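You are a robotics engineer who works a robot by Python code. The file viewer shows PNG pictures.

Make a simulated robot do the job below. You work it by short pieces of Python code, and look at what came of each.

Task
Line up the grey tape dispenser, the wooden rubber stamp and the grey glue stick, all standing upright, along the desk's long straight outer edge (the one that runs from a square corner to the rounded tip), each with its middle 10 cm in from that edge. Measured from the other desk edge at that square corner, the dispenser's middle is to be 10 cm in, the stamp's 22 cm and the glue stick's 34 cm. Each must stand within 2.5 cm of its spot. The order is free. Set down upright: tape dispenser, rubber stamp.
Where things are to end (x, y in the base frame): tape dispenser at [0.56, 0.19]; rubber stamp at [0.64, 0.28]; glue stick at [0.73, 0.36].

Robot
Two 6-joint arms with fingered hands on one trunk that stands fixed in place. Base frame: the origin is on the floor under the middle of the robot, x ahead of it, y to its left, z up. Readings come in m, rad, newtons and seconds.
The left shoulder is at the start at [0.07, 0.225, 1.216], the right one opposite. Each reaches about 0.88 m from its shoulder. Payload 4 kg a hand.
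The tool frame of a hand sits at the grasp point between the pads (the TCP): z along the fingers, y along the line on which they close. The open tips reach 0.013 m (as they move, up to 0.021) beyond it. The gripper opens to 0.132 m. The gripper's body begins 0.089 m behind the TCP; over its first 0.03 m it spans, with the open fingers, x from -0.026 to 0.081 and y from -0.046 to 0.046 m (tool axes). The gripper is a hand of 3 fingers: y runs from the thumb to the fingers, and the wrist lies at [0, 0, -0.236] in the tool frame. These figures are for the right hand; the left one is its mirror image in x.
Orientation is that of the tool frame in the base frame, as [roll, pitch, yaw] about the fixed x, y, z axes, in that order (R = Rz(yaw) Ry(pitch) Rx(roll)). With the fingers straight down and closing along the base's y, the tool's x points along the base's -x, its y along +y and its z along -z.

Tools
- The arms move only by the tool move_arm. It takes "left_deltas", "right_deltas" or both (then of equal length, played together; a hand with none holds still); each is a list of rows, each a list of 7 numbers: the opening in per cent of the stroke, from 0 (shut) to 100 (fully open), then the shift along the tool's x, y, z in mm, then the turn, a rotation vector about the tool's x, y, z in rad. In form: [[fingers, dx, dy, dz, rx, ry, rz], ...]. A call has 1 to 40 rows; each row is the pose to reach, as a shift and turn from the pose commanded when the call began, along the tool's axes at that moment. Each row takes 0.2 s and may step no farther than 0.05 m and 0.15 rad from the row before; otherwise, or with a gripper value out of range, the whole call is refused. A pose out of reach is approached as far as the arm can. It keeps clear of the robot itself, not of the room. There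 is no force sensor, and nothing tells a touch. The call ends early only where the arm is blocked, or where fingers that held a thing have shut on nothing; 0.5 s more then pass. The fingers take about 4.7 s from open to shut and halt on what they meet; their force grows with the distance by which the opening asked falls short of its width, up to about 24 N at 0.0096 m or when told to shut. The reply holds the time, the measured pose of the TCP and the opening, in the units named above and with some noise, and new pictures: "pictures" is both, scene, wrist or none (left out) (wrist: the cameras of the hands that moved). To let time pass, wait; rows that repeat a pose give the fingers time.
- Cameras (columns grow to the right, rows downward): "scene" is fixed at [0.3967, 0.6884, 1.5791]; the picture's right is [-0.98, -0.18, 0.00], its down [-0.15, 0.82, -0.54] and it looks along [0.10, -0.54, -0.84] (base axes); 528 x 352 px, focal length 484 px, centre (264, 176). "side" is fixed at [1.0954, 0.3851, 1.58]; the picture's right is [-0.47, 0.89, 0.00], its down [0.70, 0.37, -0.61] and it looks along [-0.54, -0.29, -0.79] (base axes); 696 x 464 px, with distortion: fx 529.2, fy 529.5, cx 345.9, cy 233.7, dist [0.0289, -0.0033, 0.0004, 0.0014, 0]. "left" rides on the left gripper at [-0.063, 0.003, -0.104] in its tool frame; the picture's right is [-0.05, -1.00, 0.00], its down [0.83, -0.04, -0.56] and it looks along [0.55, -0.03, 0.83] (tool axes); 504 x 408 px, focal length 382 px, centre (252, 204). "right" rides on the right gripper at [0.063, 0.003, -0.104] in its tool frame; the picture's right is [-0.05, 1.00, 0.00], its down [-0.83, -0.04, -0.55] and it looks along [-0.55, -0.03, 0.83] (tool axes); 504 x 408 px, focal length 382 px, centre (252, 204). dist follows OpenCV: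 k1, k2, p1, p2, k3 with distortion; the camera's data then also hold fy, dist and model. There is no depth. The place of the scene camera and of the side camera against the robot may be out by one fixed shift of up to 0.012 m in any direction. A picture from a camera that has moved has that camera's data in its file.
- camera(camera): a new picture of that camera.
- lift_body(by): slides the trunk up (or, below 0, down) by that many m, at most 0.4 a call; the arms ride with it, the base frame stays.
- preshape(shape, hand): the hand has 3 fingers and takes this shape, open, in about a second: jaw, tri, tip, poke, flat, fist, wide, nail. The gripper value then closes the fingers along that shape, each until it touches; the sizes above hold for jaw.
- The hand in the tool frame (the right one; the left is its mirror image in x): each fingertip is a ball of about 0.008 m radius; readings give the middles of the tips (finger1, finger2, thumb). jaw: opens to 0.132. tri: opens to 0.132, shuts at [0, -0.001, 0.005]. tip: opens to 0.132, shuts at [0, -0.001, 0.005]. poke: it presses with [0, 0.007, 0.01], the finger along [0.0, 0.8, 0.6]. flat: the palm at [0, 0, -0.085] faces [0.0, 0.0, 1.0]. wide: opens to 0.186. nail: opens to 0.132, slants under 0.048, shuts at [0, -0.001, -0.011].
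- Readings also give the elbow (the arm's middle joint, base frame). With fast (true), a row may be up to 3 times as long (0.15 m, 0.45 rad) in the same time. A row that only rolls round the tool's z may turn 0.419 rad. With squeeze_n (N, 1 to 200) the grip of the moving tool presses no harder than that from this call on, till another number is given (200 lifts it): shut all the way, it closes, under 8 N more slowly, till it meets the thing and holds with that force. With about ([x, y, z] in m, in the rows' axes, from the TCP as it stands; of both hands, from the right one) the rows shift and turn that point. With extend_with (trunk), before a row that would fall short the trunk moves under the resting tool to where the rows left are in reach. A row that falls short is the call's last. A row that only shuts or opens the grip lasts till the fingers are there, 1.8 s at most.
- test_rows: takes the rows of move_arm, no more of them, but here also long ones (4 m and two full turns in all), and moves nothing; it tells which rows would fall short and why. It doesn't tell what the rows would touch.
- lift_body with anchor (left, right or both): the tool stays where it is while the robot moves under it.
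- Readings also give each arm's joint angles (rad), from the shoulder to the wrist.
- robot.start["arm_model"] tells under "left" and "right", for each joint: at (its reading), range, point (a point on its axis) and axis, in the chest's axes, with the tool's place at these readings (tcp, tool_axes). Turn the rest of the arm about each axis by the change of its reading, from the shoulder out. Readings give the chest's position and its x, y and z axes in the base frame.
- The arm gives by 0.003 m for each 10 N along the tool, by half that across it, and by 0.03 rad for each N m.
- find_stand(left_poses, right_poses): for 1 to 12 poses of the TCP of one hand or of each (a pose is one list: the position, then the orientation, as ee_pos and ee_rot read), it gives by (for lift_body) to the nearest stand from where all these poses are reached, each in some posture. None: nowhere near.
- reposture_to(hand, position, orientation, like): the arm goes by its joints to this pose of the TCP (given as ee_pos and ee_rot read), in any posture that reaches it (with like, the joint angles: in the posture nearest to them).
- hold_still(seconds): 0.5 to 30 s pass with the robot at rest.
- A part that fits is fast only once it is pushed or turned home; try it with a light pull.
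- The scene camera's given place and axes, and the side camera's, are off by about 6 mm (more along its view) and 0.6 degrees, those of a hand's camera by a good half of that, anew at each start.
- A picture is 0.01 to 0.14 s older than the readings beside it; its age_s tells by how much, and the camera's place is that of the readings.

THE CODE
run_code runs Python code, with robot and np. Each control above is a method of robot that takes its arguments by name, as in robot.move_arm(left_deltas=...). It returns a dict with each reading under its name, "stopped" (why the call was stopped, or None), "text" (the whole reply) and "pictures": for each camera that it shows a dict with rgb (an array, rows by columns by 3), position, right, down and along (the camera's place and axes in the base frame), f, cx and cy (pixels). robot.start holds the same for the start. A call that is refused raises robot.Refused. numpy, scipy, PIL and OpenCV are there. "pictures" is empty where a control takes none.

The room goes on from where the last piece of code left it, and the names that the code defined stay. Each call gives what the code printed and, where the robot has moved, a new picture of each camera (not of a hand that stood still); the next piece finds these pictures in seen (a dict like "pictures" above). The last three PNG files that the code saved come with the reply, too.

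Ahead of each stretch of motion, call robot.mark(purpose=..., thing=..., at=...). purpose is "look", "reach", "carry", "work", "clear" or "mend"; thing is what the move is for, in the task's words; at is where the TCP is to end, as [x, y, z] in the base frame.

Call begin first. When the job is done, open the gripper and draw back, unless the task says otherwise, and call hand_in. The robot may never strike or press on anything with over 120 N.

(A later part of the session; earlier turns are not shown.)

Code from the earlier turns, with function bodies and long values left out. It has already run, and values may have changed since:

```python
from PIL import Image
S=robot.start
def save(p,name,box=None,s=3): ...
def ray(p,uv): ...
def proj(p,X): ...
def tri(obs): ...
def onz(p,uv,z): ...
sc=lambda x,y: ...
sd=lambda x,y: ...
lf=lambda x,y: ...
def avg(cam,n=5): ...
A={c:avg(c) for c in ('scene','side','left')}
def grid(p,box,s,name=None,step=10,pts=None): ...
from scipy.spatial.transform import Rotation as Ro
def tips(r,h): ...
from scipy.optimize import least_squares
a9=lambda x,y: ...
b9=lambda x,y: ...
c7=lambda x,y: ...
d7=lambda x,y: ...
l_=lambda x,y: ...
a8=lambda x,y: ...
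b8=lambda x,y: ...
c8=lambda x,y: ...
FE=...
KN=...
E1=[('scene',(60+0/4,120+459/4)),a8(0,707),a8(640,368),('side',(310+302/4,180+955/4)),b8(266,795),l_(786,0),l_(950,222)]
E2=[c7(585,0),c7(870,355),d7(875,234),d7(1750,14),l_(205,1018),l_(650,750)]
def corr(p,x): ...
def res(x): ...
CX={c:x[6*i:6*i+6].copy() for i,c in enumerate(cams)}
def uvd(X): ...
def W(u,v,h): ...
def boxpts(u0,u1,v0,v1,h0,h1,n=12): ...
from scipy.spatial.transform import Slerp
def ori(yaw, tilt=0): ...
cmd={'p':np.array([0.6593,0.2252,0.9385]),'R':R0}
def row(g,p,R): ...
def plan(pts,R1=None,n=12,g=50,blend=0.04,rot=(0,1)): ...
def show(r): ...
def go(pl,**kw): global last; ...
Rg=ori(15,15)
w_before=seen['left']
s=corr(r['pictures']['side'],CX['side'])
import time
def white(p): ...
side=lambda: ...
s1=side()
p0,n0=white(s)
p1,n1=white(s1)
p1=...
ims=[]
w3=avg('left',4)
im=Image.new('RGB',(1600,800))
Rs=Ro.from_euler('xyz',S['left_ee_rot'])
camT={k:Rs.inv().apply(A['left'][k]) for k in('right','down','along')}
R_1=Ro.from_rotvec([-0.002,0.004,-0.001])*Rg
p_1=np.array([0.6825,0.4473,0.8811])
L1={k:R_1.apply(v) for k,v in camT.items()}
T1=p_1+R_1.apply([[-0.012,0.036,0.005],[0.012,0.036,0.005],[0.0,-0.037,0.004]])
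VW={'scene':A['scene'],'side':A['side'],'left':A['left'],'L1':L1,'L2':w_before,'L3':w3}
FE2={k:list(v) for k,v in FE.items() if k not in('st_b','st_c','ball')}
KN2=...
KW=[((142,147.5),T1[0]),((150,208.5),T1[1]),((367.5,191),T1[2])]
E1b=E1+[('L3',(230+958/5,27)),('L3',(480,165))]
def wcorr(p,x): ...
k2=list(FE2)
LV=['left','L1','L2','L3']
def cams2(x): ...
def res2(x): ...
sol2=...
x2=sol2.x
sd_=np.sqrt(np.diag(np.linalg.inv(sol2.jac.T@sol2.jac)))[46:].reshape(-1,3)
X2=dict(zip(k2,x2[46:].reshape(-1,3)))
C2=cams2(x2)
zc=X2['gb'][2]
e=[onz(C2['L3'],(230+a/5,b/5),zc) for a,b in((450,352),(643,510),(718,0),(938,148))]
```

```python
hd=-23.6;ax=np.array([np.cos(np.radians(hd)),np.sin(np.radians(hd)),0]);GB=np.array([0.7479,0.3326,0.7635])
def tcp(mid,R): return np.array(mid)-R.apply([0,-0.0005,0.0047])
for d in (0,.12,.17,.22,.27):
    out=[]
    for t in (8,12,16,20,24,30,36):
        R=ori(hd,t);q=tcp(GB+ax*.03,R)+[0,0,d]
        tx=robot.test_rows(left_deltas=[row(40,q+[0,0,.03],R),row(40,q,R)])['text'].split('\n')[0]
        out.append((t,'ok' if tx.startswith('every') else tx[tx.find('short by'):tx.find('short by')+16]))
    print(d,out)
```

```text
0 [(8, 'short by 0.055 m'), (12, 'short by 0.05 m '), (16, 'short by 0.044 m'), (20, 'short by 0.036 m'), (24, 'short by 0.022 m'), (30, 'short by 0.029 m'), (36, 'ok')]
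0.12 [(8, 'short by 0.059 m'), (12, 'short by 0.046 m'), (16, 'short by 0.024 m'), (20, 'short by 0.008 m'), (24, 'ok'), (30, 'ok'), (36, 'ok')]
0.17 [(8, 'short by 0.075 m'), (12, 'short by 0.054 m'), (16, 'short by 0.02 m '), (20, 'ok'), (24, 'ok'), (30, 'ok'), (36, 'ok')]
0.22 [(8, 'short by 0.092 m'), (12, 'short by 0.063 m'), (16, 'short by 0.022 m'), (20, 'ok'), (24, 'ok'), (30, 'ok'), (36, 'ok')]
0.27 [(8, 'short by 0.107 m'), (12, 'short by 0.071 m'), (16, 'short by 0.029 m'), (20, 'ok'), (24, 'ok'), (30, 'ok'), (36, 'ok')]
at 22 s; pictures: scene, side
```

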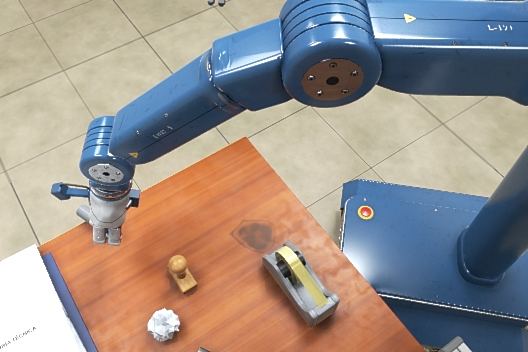

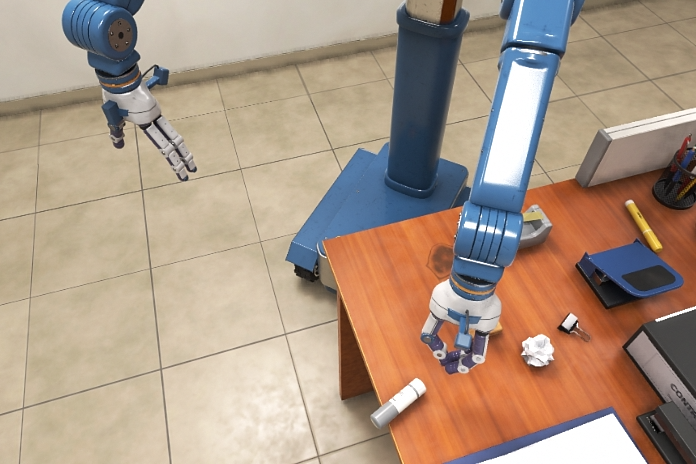

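```python
M_=S['arm_model']['left'];CH=np.array(S['chest position']);CA=np.array(S['chest axes']).T
def fk(q,dz=0):
    R=np.eye(3);t=np.zeros(3);pts=[]
    for i in range(7):
        pt=np.array(M_['point'][i]);pts.append(CH+[0,0,dz]+CA@(R@pt+t))
        Ri=Ro.from_rotvec(np.array(M_['axis'][i])*(q[i]-M_['at'][i])).as_matrix()
        t=t+R@(pt-Ri@pt);R=R@Ri
    return CH+[0,0,dz]+CA@(R@M_['tcp']+t),CA@R@np.array(M_['tool_axes']).T,pts
print(fk(last['left_joint angles'])[0],last['left_ee_pos'])
def ik(p,R,q0,dz):
    def f(y):
        q=np.insert(y,2,0);a,b,_=fk(q,dz);return np.r_[a-p,.2*Ro.from_matrix(b@R.as_matrix().T).as_rotvec()]
    o=least_squares(f,np.delete(q0,2));return np.insert(o.x,2,0),np.sqrt(2*o.cost)
for h0,h1,mid in((20,38,[.58,.25,.764]),(38,38,[.59,.26,.764])):
    q=np.array(last['left_joint angles']);rows=[]
    print('heading',h0,h1)
    for t in np.linspace(0,1,11):
        R=ori(h0+(h1-h0)*t,-18+90*t);p=np.array(mid)+t*(np.array([.73,.36,.815])-mid)+[0,0,.04*np.sin(np.pi*t)]
        q,e=ik(p,R,q,-.17);pp=fk(q,-.17)[2]
        print(round(t,1),q.round(2),round(e,3),'elbow',pp[3].round(2),'wrist',pp[5].round(2));rows.append(row(0,p+[0,0,.17],R))
    print(robot.test_rows(left_deltas=rows)['text'])
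```

```text
[0.71092264 0.35917019 0.85528141] [0.7277, 0.3595, 0.8409]
heading 20 38
0.0 [ 2.    0.1   0.    1.06  0.04 -1.25  1.82] 0.0 elbow [0.37 0.26 1.15] wrist [0.65 0.27 0.99]
0.1 [ 2.12  0.11  0.    1.2  -0.01 -1.06  1.87] 0.0 elbow [0.36 0.26 1.19] wrist [0.63 0.27 1.01]
0.2 [ 2.21  0.11  0.    1.32 -0.08 -0.89  1.95] 0.0 elbow [0.35 0.26 1.21] wrist [0.61 0.27 1.03]
0.3 [ 2.28  0.11  0.    1.43 -0.19 -0.71  2.06] 0.0 elbow [0.33 0.26 1.23] wrist [0.59 0.27 1.05]
0.4 [ 2.33  0.1   0.    1.52 -0.36 -0.55  2.25] 0.0 elbow [0.32 0.26 1.24] wrist [0.58 0.26 1.05]
0.5 [ 2.35  0.08  0.    1.59 -0.67 -0.41  2.59] 0.0 elbow [0.32 0.25 1.25] wrist [0.56 0.25 1.04]
0.6 [ 2.34  0.06  0.    1.64 -1.21 -0.34  3.15] 0.0 elbow [0.32 0.24 1.25] wrist [0.55 0.24 1.02]
0.7 [ 2.3   0.04  0.    1.66 -1.76 -0.4   3.73] 0.0 elbow [0.33 0.24 1.24] wrist [0.54 0.24 1.  ]
0.8 [ 2.23  0.01  0.    1.65 -2.07 -0.54  4.08] 0.0 elbow [0.34 0.23 1.22] wrist [0.54 0.23 0.97]
0.9 [ 2.13 -0.    0.    1.6  -2.21 -0.72  4.25] 0.0 elbow [0.36 0.22 1.19] wrist [0.55 0.22 0.93]
1.0 [ 2.   -0.01  0.    1.51 -2.28 -0.89  4.33] 0.0 elbow [0.38 0.22 1.15] wrist [0.55 0.22 0.89]
left hand would fall short: row 7, 8, 9, 10, 11 (row 7: joint 6 at its end (1 is at the shoulder); short by 0.004 m and 0.052 rad; another posture of the arm reaches the last pose; with extend_with the robot looks for a place from which the rows are in reach)
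left fingertips at the last pose, as now bent (base frame): [[0.731, 0.368, 0.996], [0.725, 0.364, 0.973], [0.733, 0.358, 0.985]]
heading 38 38
0.0 [ 1.99  0.16  0.    1.04  0.1  -1.23  2.05] 0.0 elbow [0.37 0.28 1.15] wrist [0.65 0.3  0.99]
0.1 [ 2.1   0.14  0.    1.16  0.01 -1.07  2.11] 0.0 elbow [0.36 0.27 1.18] wrist [0.63 0.29 1.01]
0.2 [ 2.19  0.12  0.    1.27 -0.09 -0.91  2.19] 0.0 elbow [0.35 0.26 1.2 ] wrist [0.62 0.28 1.03]
0.3 [ 2.25  0.1   0.    1.37 -0.22 -0.76  2.3 ] 0.0 elbow [0.34 0.26 1.22] wrist [0.6  0.27 1.05]
0.4 [ 2.29  0.08  0.    1.45 -0.4  -0.62  2.47] 0.0 elbow [0.33 0.25 1.24] wrist [0.59 0.26 1.05]
0.5 [ 2.31  0.05  0.    1.52 -0.67 -0.5   2.74] 0.0 elbow [0.33 0.24 1.24] wrist [0.58 0.24 1.04]
0.6 [ 2.31  0.03  0.    1.57 -1.09 -0.43  3.16] 0.0 elbow [0.33 0.23 1.24] wrist [0.56 0.23 1.02]
0.7 [ 2.27  0.01  0.    1.6  -1.58 -0.45  3.65] 0.0 elbow [0.34 0.23 1.23] wrist [0.56 0.23 1.  ]
0.8 [ 2.21 -0.01  0.    1.61 -1.94 -0.56  4.01] 0.0 elbow [0.35 0.22 1.21] wrist [0.55 0.22 0.97]
0.9 [ 2.12 -0.01  0.    1.58 -2.15 -0.72  4.22] 0.0 elbow [0.36 0.22 1.19] wrist [0.55 0.22 0.93]
1.0 [ 2.   -0.01  0.    1.51 -2.28 -0.89  4.33] 0.0 elbow [0.38 0.22 1.15] wrist [0.55 0.22 0.89]
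left hand would fall short: row 7, 8, 9, 10, 11 (row 7: joint 6 at its end (1 is at the shoulder); short by 0.005 m and 0.07 rad; another posture of the arm reaches the last pose; with extend_with the robot looks for a place from which the rows are in reach)
left fingertips at the last pose, as now bent (base frame): [[0.731, 0.368, 0.996], [0.725, 0.364, 0.973], [0.733, 0.358, 0.985]]
at 24 s; pictures: scene, side
```

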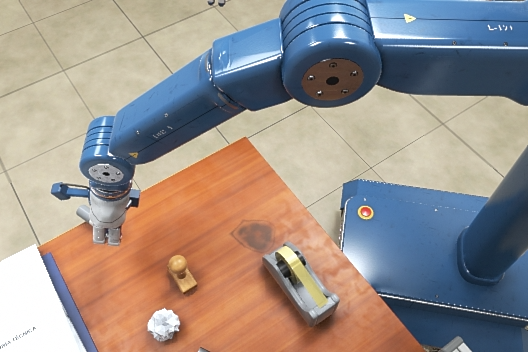

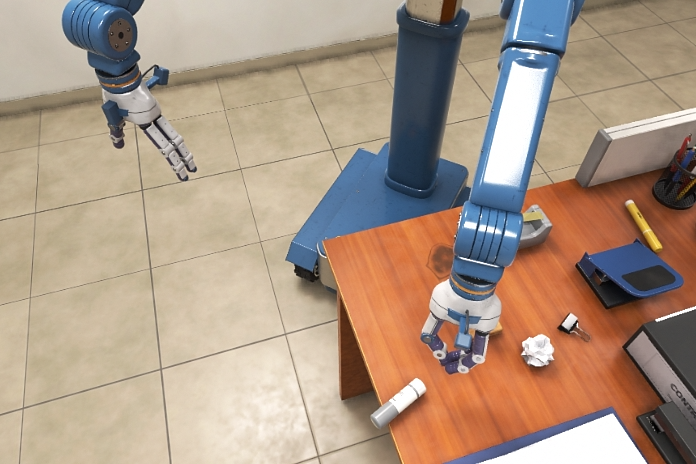

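```python
Rst=ori(-45.5,0)
Gs=tcp([0.6062,0.3880,0.7612],Rst)
pl=plan([[0.66,0.375,0.865],Gs+[0,0,0.10],Gs],Rst,n=19,g=39,blend=0.03,rot=(0,0.52))
print(robot.test_rows(left_deltas=pl[0])['text'],np.abs(np.diff(np.array(pl[0])[:,4:],axis=0)).max())
robot.mark(purpose='reach',thing='wooden rubber stamp',at=[float(a) for a in Gs])
go(pl);
```

```text
every row is in reach
left fingertips at the last pose, as now bent (base frame): [[0.618, 0.383, 0.761], [0.601, 0.4, 0.761], [0.603, 0.386, 0.762]] 0.14535162670401314
t 30.0 stopped None pos [0.6052, 0.3881, 0.7659] cmd [0.6066 0.3884 0.7659] gap 0.0506
 rot err [ 0.    -0.006  0.004] tips [[-0.0119, 0.0325, 0.0049], [0.0122, 0.0338, 0.0046], [0.0002, -0.0352, 0.004]] q [1.77, 0.339, 0.0, 1.101, -0.096, -0.637, 0.525]
at 30 s; pictures: scene, left, side
```

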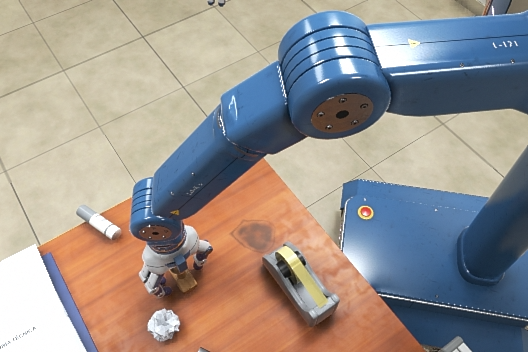

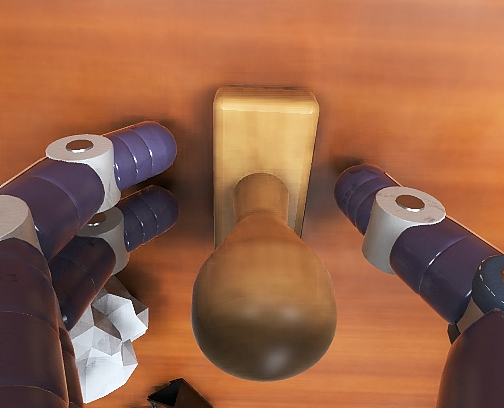

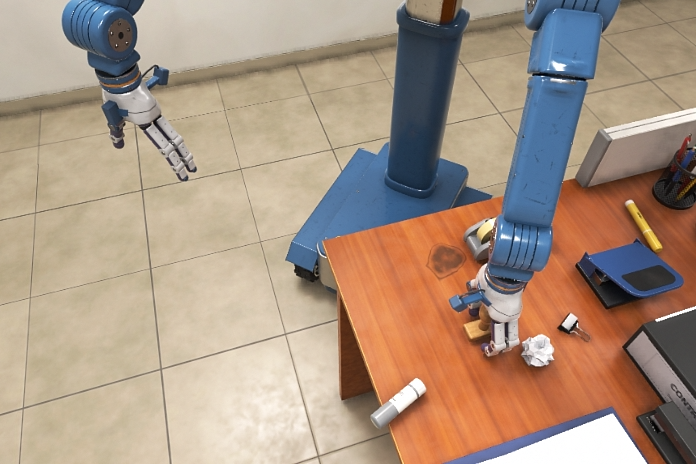

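```python
w4=wcorr(seen['left'],x2[12:18])
print('neck',proj(w4,X2['neck']),proj(w4,X2['stt1']),proj(w4,X2['stt2']))
go(([row(0,cmd['p'],cmd['R'])],cmd['p'],cmd['R']),squeeze_n=6)
grid(w4,(150,60,400,260),4,'a.png',step=20,pts=[X2['neck'],X2['stt1'],X2['stt2']]);
```

```text
neck [256.13513969 195.77891856] [218.18959588 106.22884929] [308.82566595 111.52330481]
t 31.7 stopped None pos [0.6052, 0.3882, 0.7662] cmd [0.6066 0.3884 0.7659] gap 0.0247
 rot err [ 0.    -0.006  0.004] tips [[-0.012, 0.0217, 0.0059], [0.0116, 0.0217, 0.0048], [0.0002, -0.022, 0.0039]] q [1.772, 0.339, 0.0, 1.103, -0.096, -0.637, 0.525]
at 32 s; pictures: scene, left, side, a.png
```

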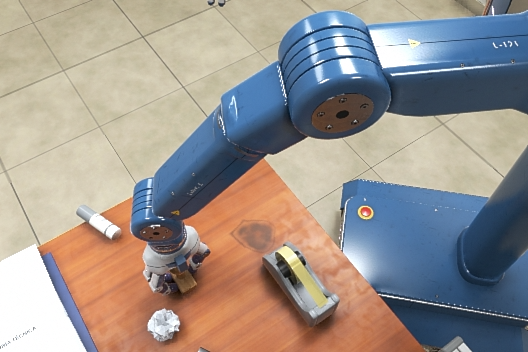

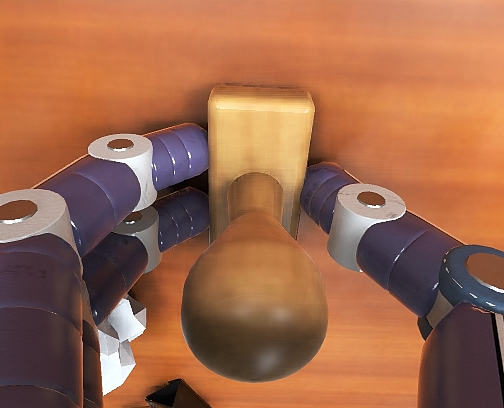

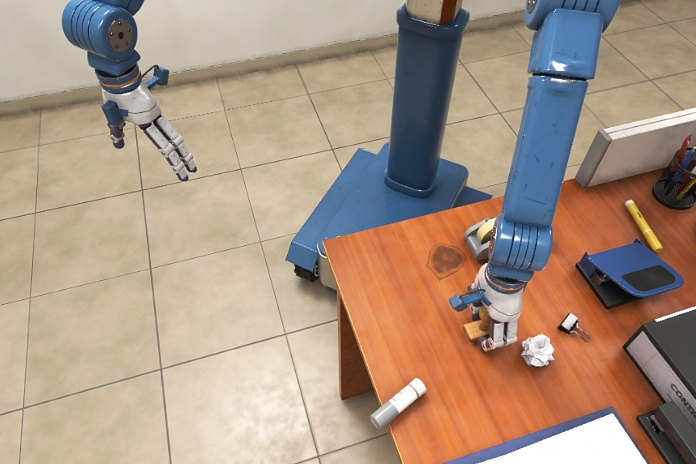

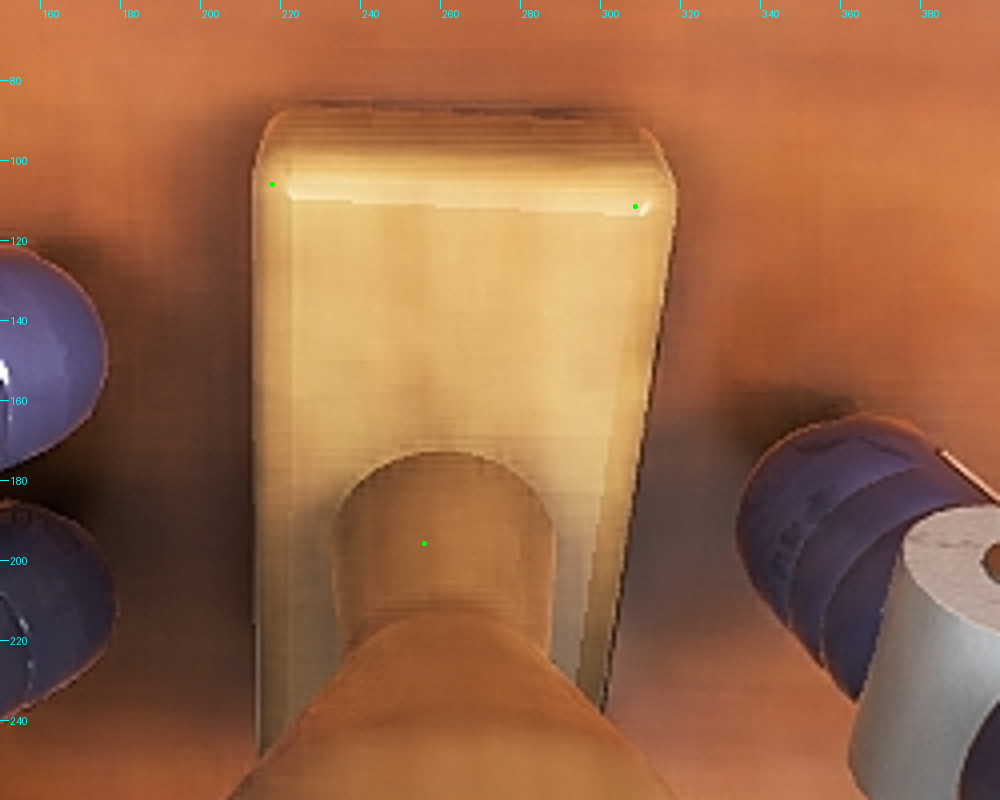

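```python
Ts=np.array([0.6460,0.2762,Gs[2]-0.0002])
robot.mark(purpose='carry',thing='wooden rubber stamp',at=[float(a) for a in Ts])
go(plan([Gs+[0,0,.025],Ts+[0,0,.025],Ts],Rst,n=12,g=0,blend=0.03));
```

```text
t 34.6 stopped None pos [0.6463, 0.2767, 0.7654] cmd [0.646  0.2762 0.7657] gap 0.025
 rot err [ 0.001 -0.01   0.007] tips [[-0.0124, 0.021, 0.0049], [0.0114, 0.0213, 0.0052], [0.0002, -0.022, 0.0039]] q [1.716, 0.098, 0.0, 0.988, -0.021, -0.698, 0.702]
at 35 s; pictures: scene, left, side
```

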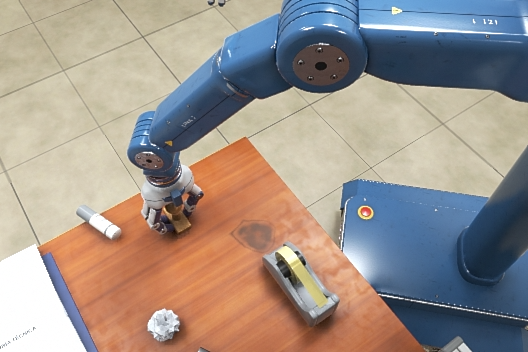

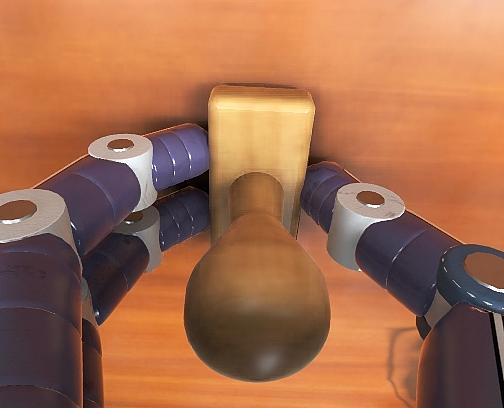

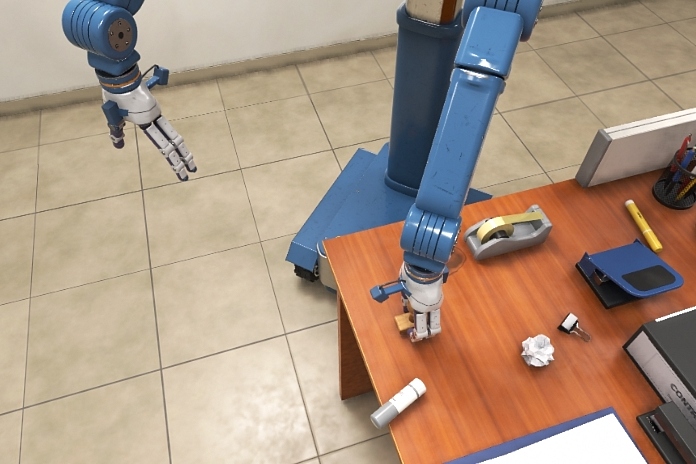

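```python
Rl=ori(hd,21)
Gl=tcp(GB+ax*.031,Rl)
hov=Gl-Rl.apply([0,0,.105])
rows,p,R=plan([Ts+[0,0,.105],hov],Rl,n=11,g=37,blend=0.03,rot=(0.35,1))
rows=[row(37,cmd['p'],cmd['R'])]+rows
print(robot.test_rows(left_deltas=rows)['text'],Gl,hov,np.linalg.norm(np.diff(np.array(rows)[:,4:],axis=0),axis=1).max())
robot.mark(purpose='clear',thing='wooden rubber stamp',at=[float(a) for a in hov])
go((rows,p,R))
robot.mark(purpose='mend',thing='grey glue stick',at=[float(a) for a in Gl])
last=robot.lift_body(by=-0.17,anchor='left');show(last);print(last['text'])
```

```text
every row is in reach
left fingertips at the last pose, as now bent (base frame): [[0.76, 0.35, 0.867], [0.739, 0.359, 0.858], [0.732, 0.315, 0.863]] [0.77496396 0.32132168 0.76788783] [0.74048248 0.33638627 0.86591377] 0.11046540518043194
t 38.2 stopped None pos [0.7396, 0.3355, 0.8665] cmd [0.7405 0.3364 0.8659] gap 0.0473
 rot err [-0.002 -0.002 -0.   ] tips [[-0.0119, 0.0316, 0.0049], [0.0122, 0.0326, 0.0066], [-0.0003, -0.0339, 0.0049]] q [1.84, 0.274, 0.0, 0.916, 0.283, -0.628, 0.677]
t 41.2 stopped None pos [0.74, 0.3364, 0.8669] cmd [0.7405 0.3364 0.8659] gap 0.0473
 rot err [-0.002 -0.007  0.005] tips [[-0.0119, 0.0316, 0.0049], [0.0122, 0.0326, 0.0066], [-0.0003, -0.0339, 0.0049]] q [2.18, 0.284, 0.0, 1.002, 0.093, -0.846, 0.85]
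time: 41.2
left_ee_pos: [0.74, 0.3364, 0.8669]
left_ee_rot: [3.14, 0.374, 2.734]
left_finger_gap: 0.0473
left_shape: jaw
left_fingertips: [[-0.0119, 0.0316, 0.0049], [0.0122, 0.0326, 0.0066], [-0.0003, -0.0339, 0.0049]]
left_joint angles: [2.18, 0.284, 0.0, 1.002, 0.093, -0.846, 0.85]
left_elbow: [0.3407, 0.3183, 1.1971]
right_ee_pos: [0.658, -0.2247, 0.7701]
right_ee_rot: [-3.14, -0.004, -3.14]
right_finger_gap: 0.1321
right_shape: jaw
right_fingertips: [[0.0125, 0.0744, 0.0045], [-0.0118, 0.0741, 0.0057], [0.0007, -0.075, 0.0041]]
right_joint angles: [2.093, 0.0, 0.0, 1.148, 0.0, -0.93, -1.571]
right_elbow: [0.3631, -0.2238, 1.1805]
trunk travel left (down, up): [-0.579, 0.261]
chest position: [0.0202, -0.0005, 1.0453]
chest axes: [[0.9998, 0.0, -0.0192], [0.0, 1.0, 0.0], [0.0192, 0.0, 0.9998]]
at 41 s; pictures: scene, right, left, side
```

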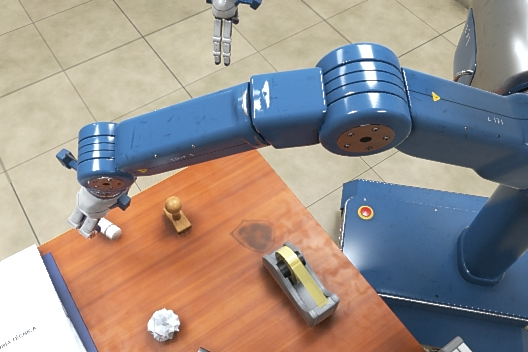

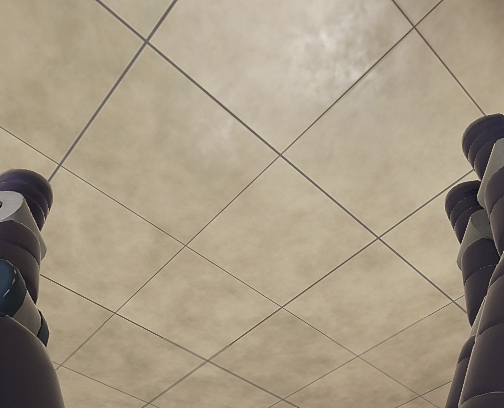

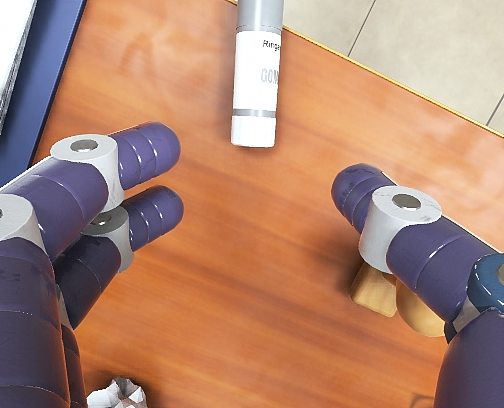

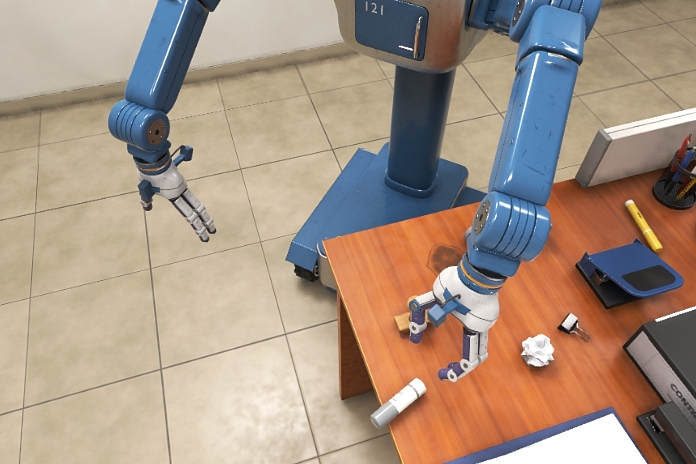

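```python
w5=wcorr(seen['left'],x2[12:18])
b_=onz(w5,(253,146),0.7635);t_=onz(w5,(259,36),0.7635);print(b_,np.degrees(np.arctan2(*(t_-b_)[1::-1])))
# the later moves
rows=[row(35,Gl,Rl),row(0,[.58,.375,.768],ori(-20,21)),row(0,[.60,.365,.768],ori(-20,-16))]
for t in np.linspace(.1,1,10):
    rows.append(row(0,np.array([.60,.365,.768])*(1-t)+t*np.array([.726,.361,.808])+[0,0,.04*np.sin(np.pi*t)],ori(-20+10*t,-16+90*t)))
print(robot.test_rows(left_deltas=rows)['text'])
if np.linalg.norm(b_-GB)<0.003:
    Gl=tcp(GB+ax*.031+[0,0,.0005],Rl)
    go(plan([Gl],Rl,n=9,g=33))
```

```text
[0.7478 0.3326 0.7635] -23.525273435660658
every row is in reach
left fingertips at the last pose, as now bent (base frame): [[0.739, 0.392, 0.819], [0.734, 0.393, 0.796], [0.725, 0.327, 0.807]]
t 43.3 stopped None pos [0.7749, 0.3235, 0.7694] cmd [0.775  0.3213 0.7684] gap 0.0438
 rot err [-0.001  0.008 -0.005] tips [[-0.0123, 0.0292, 0.0049], [0.0118, 0.0302, 0.0053], [0.0002, -0.0307, 0.0038]] q [1.836, 0.225, 0.0, 0.658, 0.213, -0.874, 0.815]
at 43 s; pictures: scene, left, side
```

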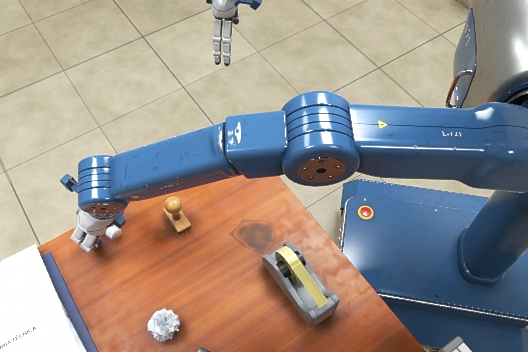

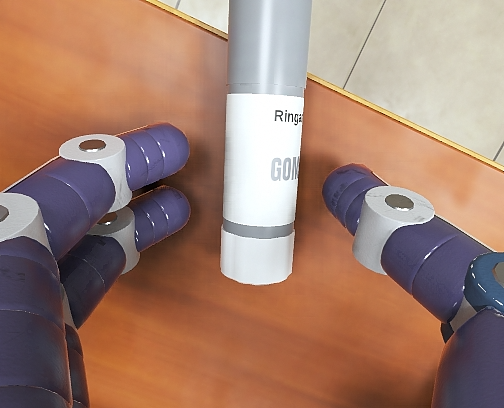

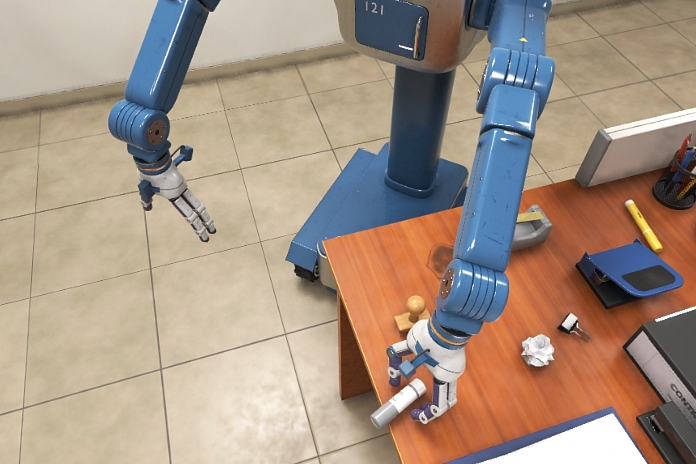

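```python
G1=cmd['p']+[-0.0004,-0.001,-0.0012]
robot.mark(purpose='mend',thing='grey glue stick',at=[float(a) for a in G1])
go(([row(28,G1,Rl),row(0,G1,Rl)],G1,Rl),squeeze_n=4,pictures='wrist')
wa=last['pictures']['left']
if last['stopped'] is None and 0.018<last['left_finger_gap']<0.0255:
    D1=np.array([0.572,0.380,G1[2]+0.0008])
    robot.mark(purpose='mend',thing='grey glue stick',at=[float(a) for a in D1])
    go(plan([G1+[0,0,.012],[0.665,0.378,G1[2]+.012],D1+[0,0,.011],D1],ori(-20,21),n=14,g=0,blend=0.025))
save(wa,'a.png',None,1.5)
```

```text
t 45.6 stopped None pos [0.776, 0.3221, 0.7693] cmd [0.7746 0.3203 0.7672] gap 0.0191
 rot err [ 0.     0.004 -0.005] tips [[-0.0117, 0.018, 0.0047], [0.0114, 0.0184, 0.0064], [0.0, -0.019, 0.0038]] q [1.836, 0.223, 0.0, 0.66, 0.213, -0.867, 0.815]
t 48.7 stopped None pos [0.5736, 0.3809, 0.7697] cmd [0.572 0.38  0.768] gap 0.0191
 rot err [-0.005 -0.003 -0.003] tips [[-0.0117, 0.018, 0.0047], [0.0128, 0.0188, 0.0049], [0.0, -0.019, 0.0038]] q [2.473, 0.721, 0.0, 1.789, -0.723, -0.365, 1.307]
at 49 s; pictures: scene, left, side, a.png
```

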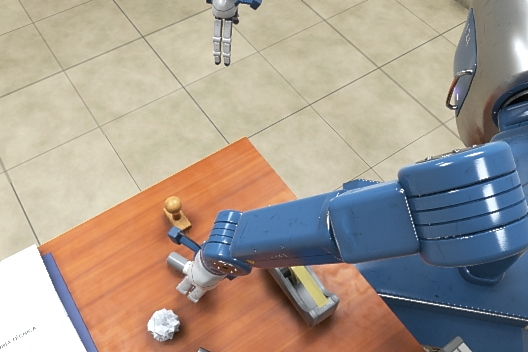

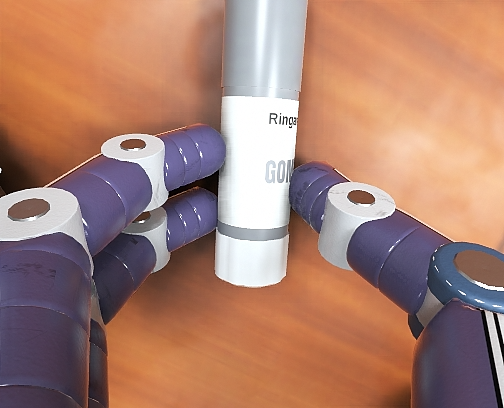

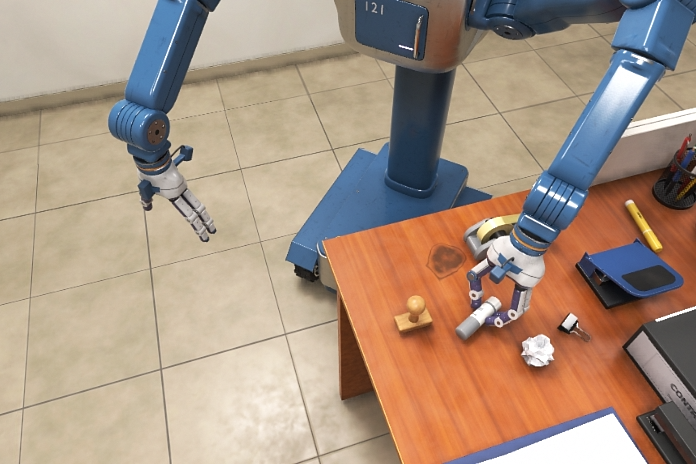

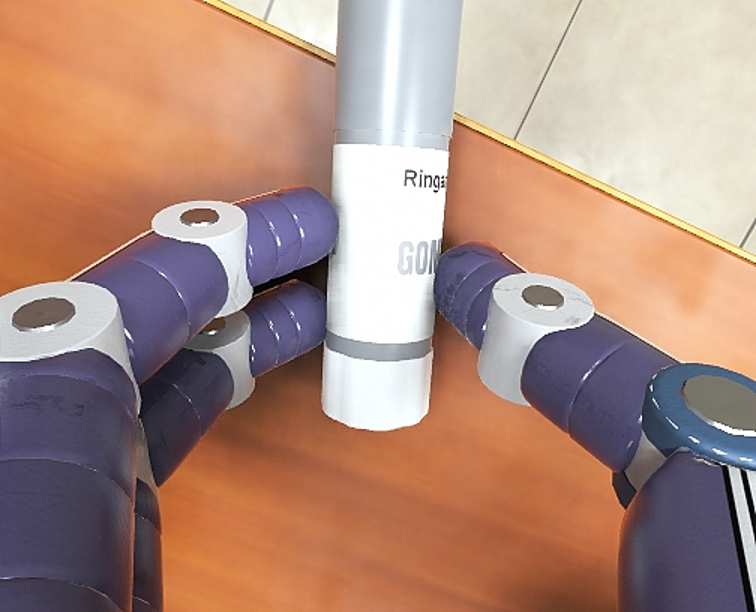

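```python
cmd['p']=cmd['p']+[0.0012,0.001,0.0012]   # bookkeeping: readings have sat this far off since the trunk moved
w6=wcorr(seen['left'],x2[12:18])
b_=onz(w6,(250.5,277),0.7633);t_=onz(w6,(262,98),0.7633);h2=np.degrees(np.arctan2(*(t_-b_)[1::-1]));print(b_,t_,h2)
ax2=(t_-b_)/np.linalg.norm(t_-b_)
R2=ori(-20,-15);G2=tcp(b_+ax2*0.054+[0,0,0.0002],R2);print(G2)
rows,p,R=plan([(cmd['p']+G2)/2+[0,0,.003],G2],R2,n=9,g=29)
rows=[row(29,cmd['p'],cmd['R'])]+rows+[[0]+rows[-1][1:]]
tx=robot.test_rows(left_deltas=rows)['text'];print(tx)
if tx.startswith('every') and abs(h2+20)<3:
    robot.mark(purpose='mend',thing='grey glue stick',at=[float(a) for a in G2])
    go((rows,p,R),squeeze_n=4)
```

```text
[0.542  0.3929 0.7633] [0.5999 0.3709 0.7633] -20.80506158984692
[0.59379299 0.37377356 0.76803985]
every row is in reach
left fingertips at the last pose, as now bent (base frame): [[0.609, 0.387, 0.759], [0.587, 0.396, 0.765], [0.586, 0.356, 0.762]]
t 53.2 stopped None pos [0.5938, 0.3725, 0.7687] cmd [0.5938 0.3738 0.768 ] gap 0.02
 rot err [ 0.005 -0.009  0.   ] tips [[-0.0126, 0.0202, 0.0049], [0.0119, 0.0188, 0.0062], [0.0, -0.0184, 0.0035]] q [2.073, 0.26, 0.0, 1.117, -0.288, -1.155, 1.152]
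at 53 s; pictures: scene, left, side
```

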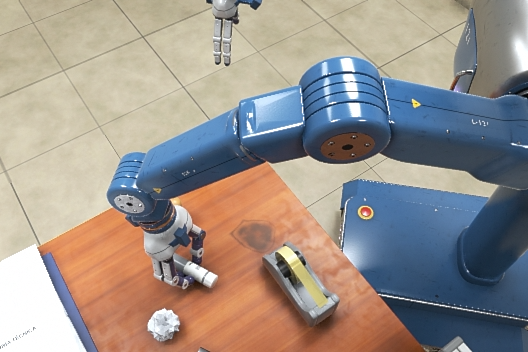

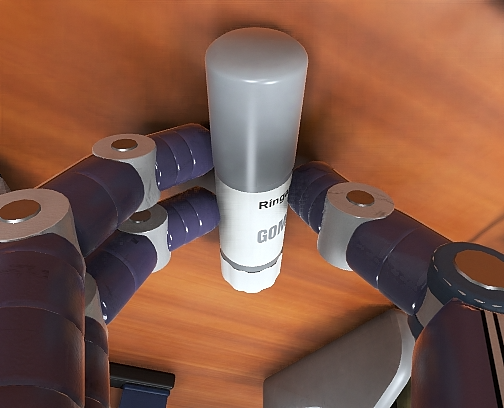

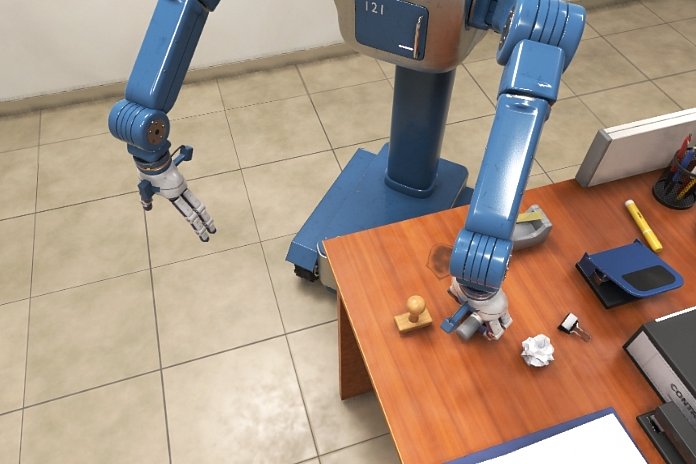

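```python
w7=wcorr(avg('left',3),x2[12:18]);c7_=corr(avg('scene',3),x2[:6])
def cyl(b,a,r=.0124,L=(0,.018,.060,.095)):
    a=np.array(a)/np.linalg.norm(a);e1=np.cross(a,[0.1,.2,1]);e1/=np.linalg.norm(e1);e2=np.cross(a,e1)
    return [b+a*l+r*(np.cos(t)*e1+np.sin(t)*e2) for l in L for t in np.linspace(0,6.283,20)]
m1=onz(w7,(256.5,70),.7633);m2=onz(w7,(250.5,255),.7633);print(m1,m2,np.degrees(np.arctan2(*(m1-m2)[1::-1])))
ax3=(m1-m2)/np.linalg.norm(m1-m2);b3=m2+ax3*((b_-m2)@ax3);print(b3)
grid(w7,(150,0,360,310),4,'a.png',step=20,pts=cyl(b3,ax3))
grid(c7_,(150,235,240,305),11,'b.png',pts=cyl(b3,ax3,L=(0,.018)));
```

```text
[0.6307 0.3604 0.7633] [0.5531 0.386  0.7633] -18.257563075389747
[0.5410366  0.38997968 0.7633    ]
at 53 s; pictures: a.png, b.png
```

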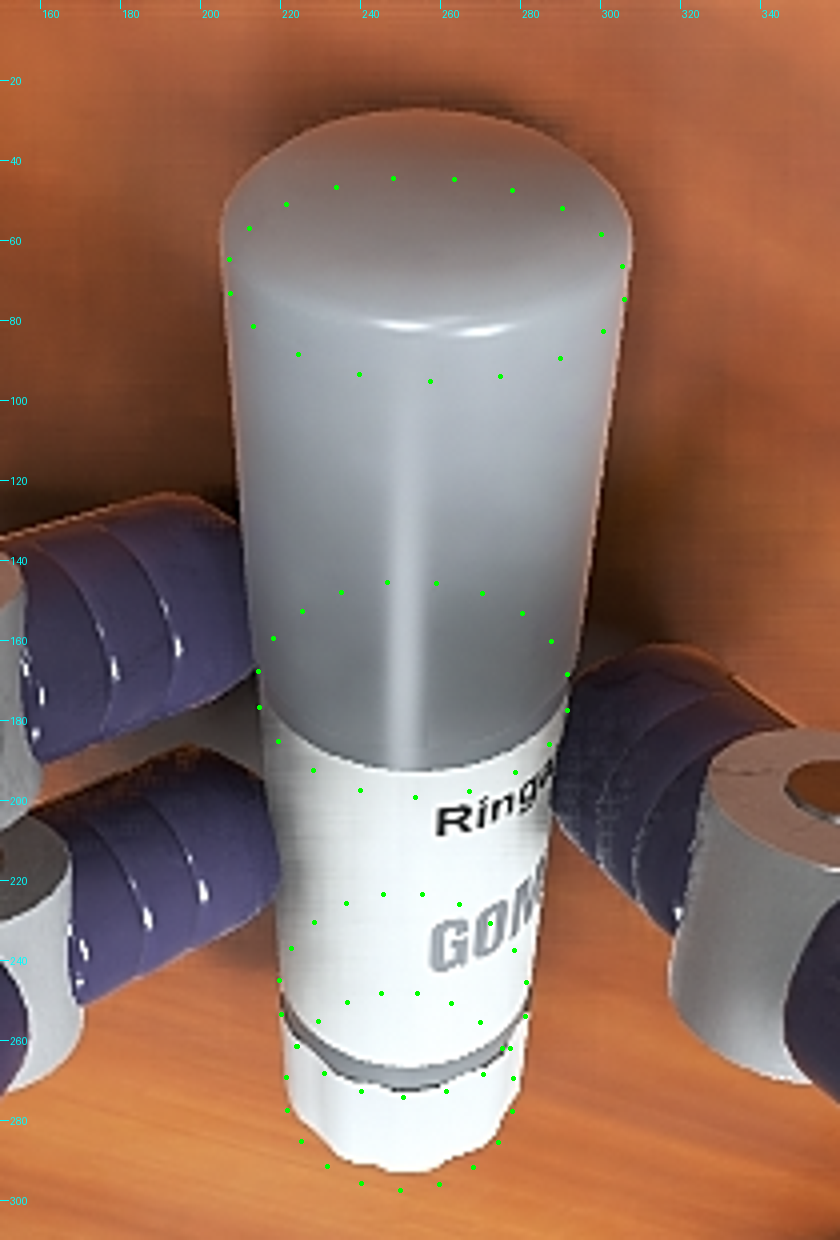

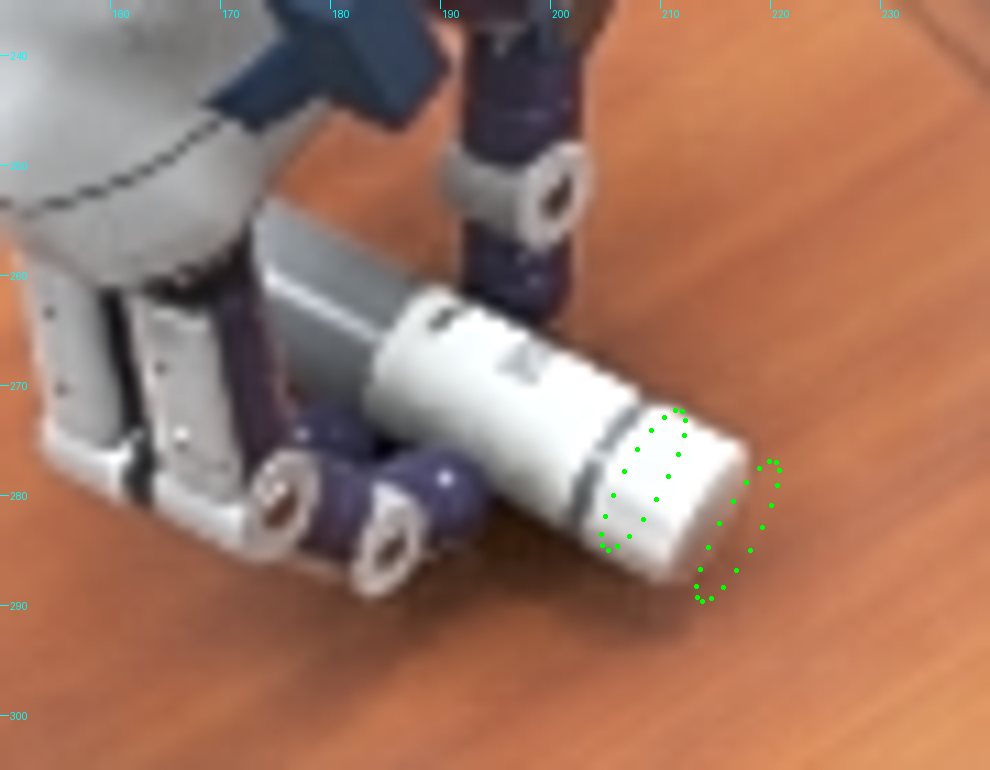

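```python
Rm=Ro.from_euler('xyz',last['left_ee_rot']);pm=np.array(last['left_ee_pos'])
b4=b3+ax3*0.0045
bT=Rm.inv().apply(b4-pm);aT=Rm.inv().apply(ax3);print(bT,aT)
R3=Ro.from_euler('z',6,degrees=True)*Ro.from_rotvec(np.cross(ax3,[0,0,1])*np.pi/2)*Rm
T3=np.array([0.7305,0.3597,0.7518])-R3.apply(bT);print(R3.apply(aT),R3.apply([0,0,1]),T3)
pl=plan([cmd['p']+[0,0,.045],T3+[-.04,0,.035],T3+[0,0,.03],T3],R3,n=28,g=0,blend=0.03,rot=(0.06,0.9))
tx=robot.test_rows(left_deltas=pl[0])['text'];print(tx)
zs=[(cmd['p']+cmd['R'].apply(np.array(r_[1:4])/1000)+(cmd['R']*Ro.from_rotvec(r_[4:])).apply(bT))[2] for r_ in pl[0]];print(np.round(zs,3))
if tx.startswith('every'):
    robot.mark(purpose='carry',thing='grey glue stick',at=[float(a) for a in T3])
    go(pl)
    s8=corr(robot.camera(camera='side')['pictures']['side'],x2[6:12]);c8_=corr(robot.camera(camera='scene')['pictures']['scene'],x2[:6])
    cy=cyl(np.array([0.7305,0.3597,0.751]),[0,0,1],L=(0,.095))
    im=Image.new('RGB',(1600,800));im.paste(grid(s8,(400,310,500,410),8,pts=cy),(0,0));im.paste(grid(c8_,(60,190,160,290),8,pts=cy),(800,0));im.save('a.png',compress_level=1)
```

```text
[ 0.04805197 -0.00151303  0.01809406] [-0.96728567  0.03009998 -0.25189764]
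[ 1.42103276e-16 -9.38210161e-17  1.00000000e+00] [ 0.94888813 -0.19015495 -0.25189764] [0.72520835 0.36077853 0.80288337]
left hand would fall short: row 16, 17, 18 (row 16: the arm can't take that pose from this posture; short by 0.003 m and 0.035 rad; another posture of the arm reaches the last pose; with extend_with the robot looks for a place from which the rows are in reach)
left fingertips at the last pose, as now bent (base frame): [[0.736, 0.378, 0.814], [0.731, 0.379, 0.79], [0.724, 0.342, 0.801]]
[0.764 0.766 0.769 0.774 0.777 0.781 0.784 0.788 0.79  0.791 0.791 0.789
 0.788 0.788 0.788 0.787 0.787 0.786 0.785 0.783 0.78  0.774 0.768 0.763
 0.758 0.755 0.753 0.752]
at 53 s; pictures: scene, side
```

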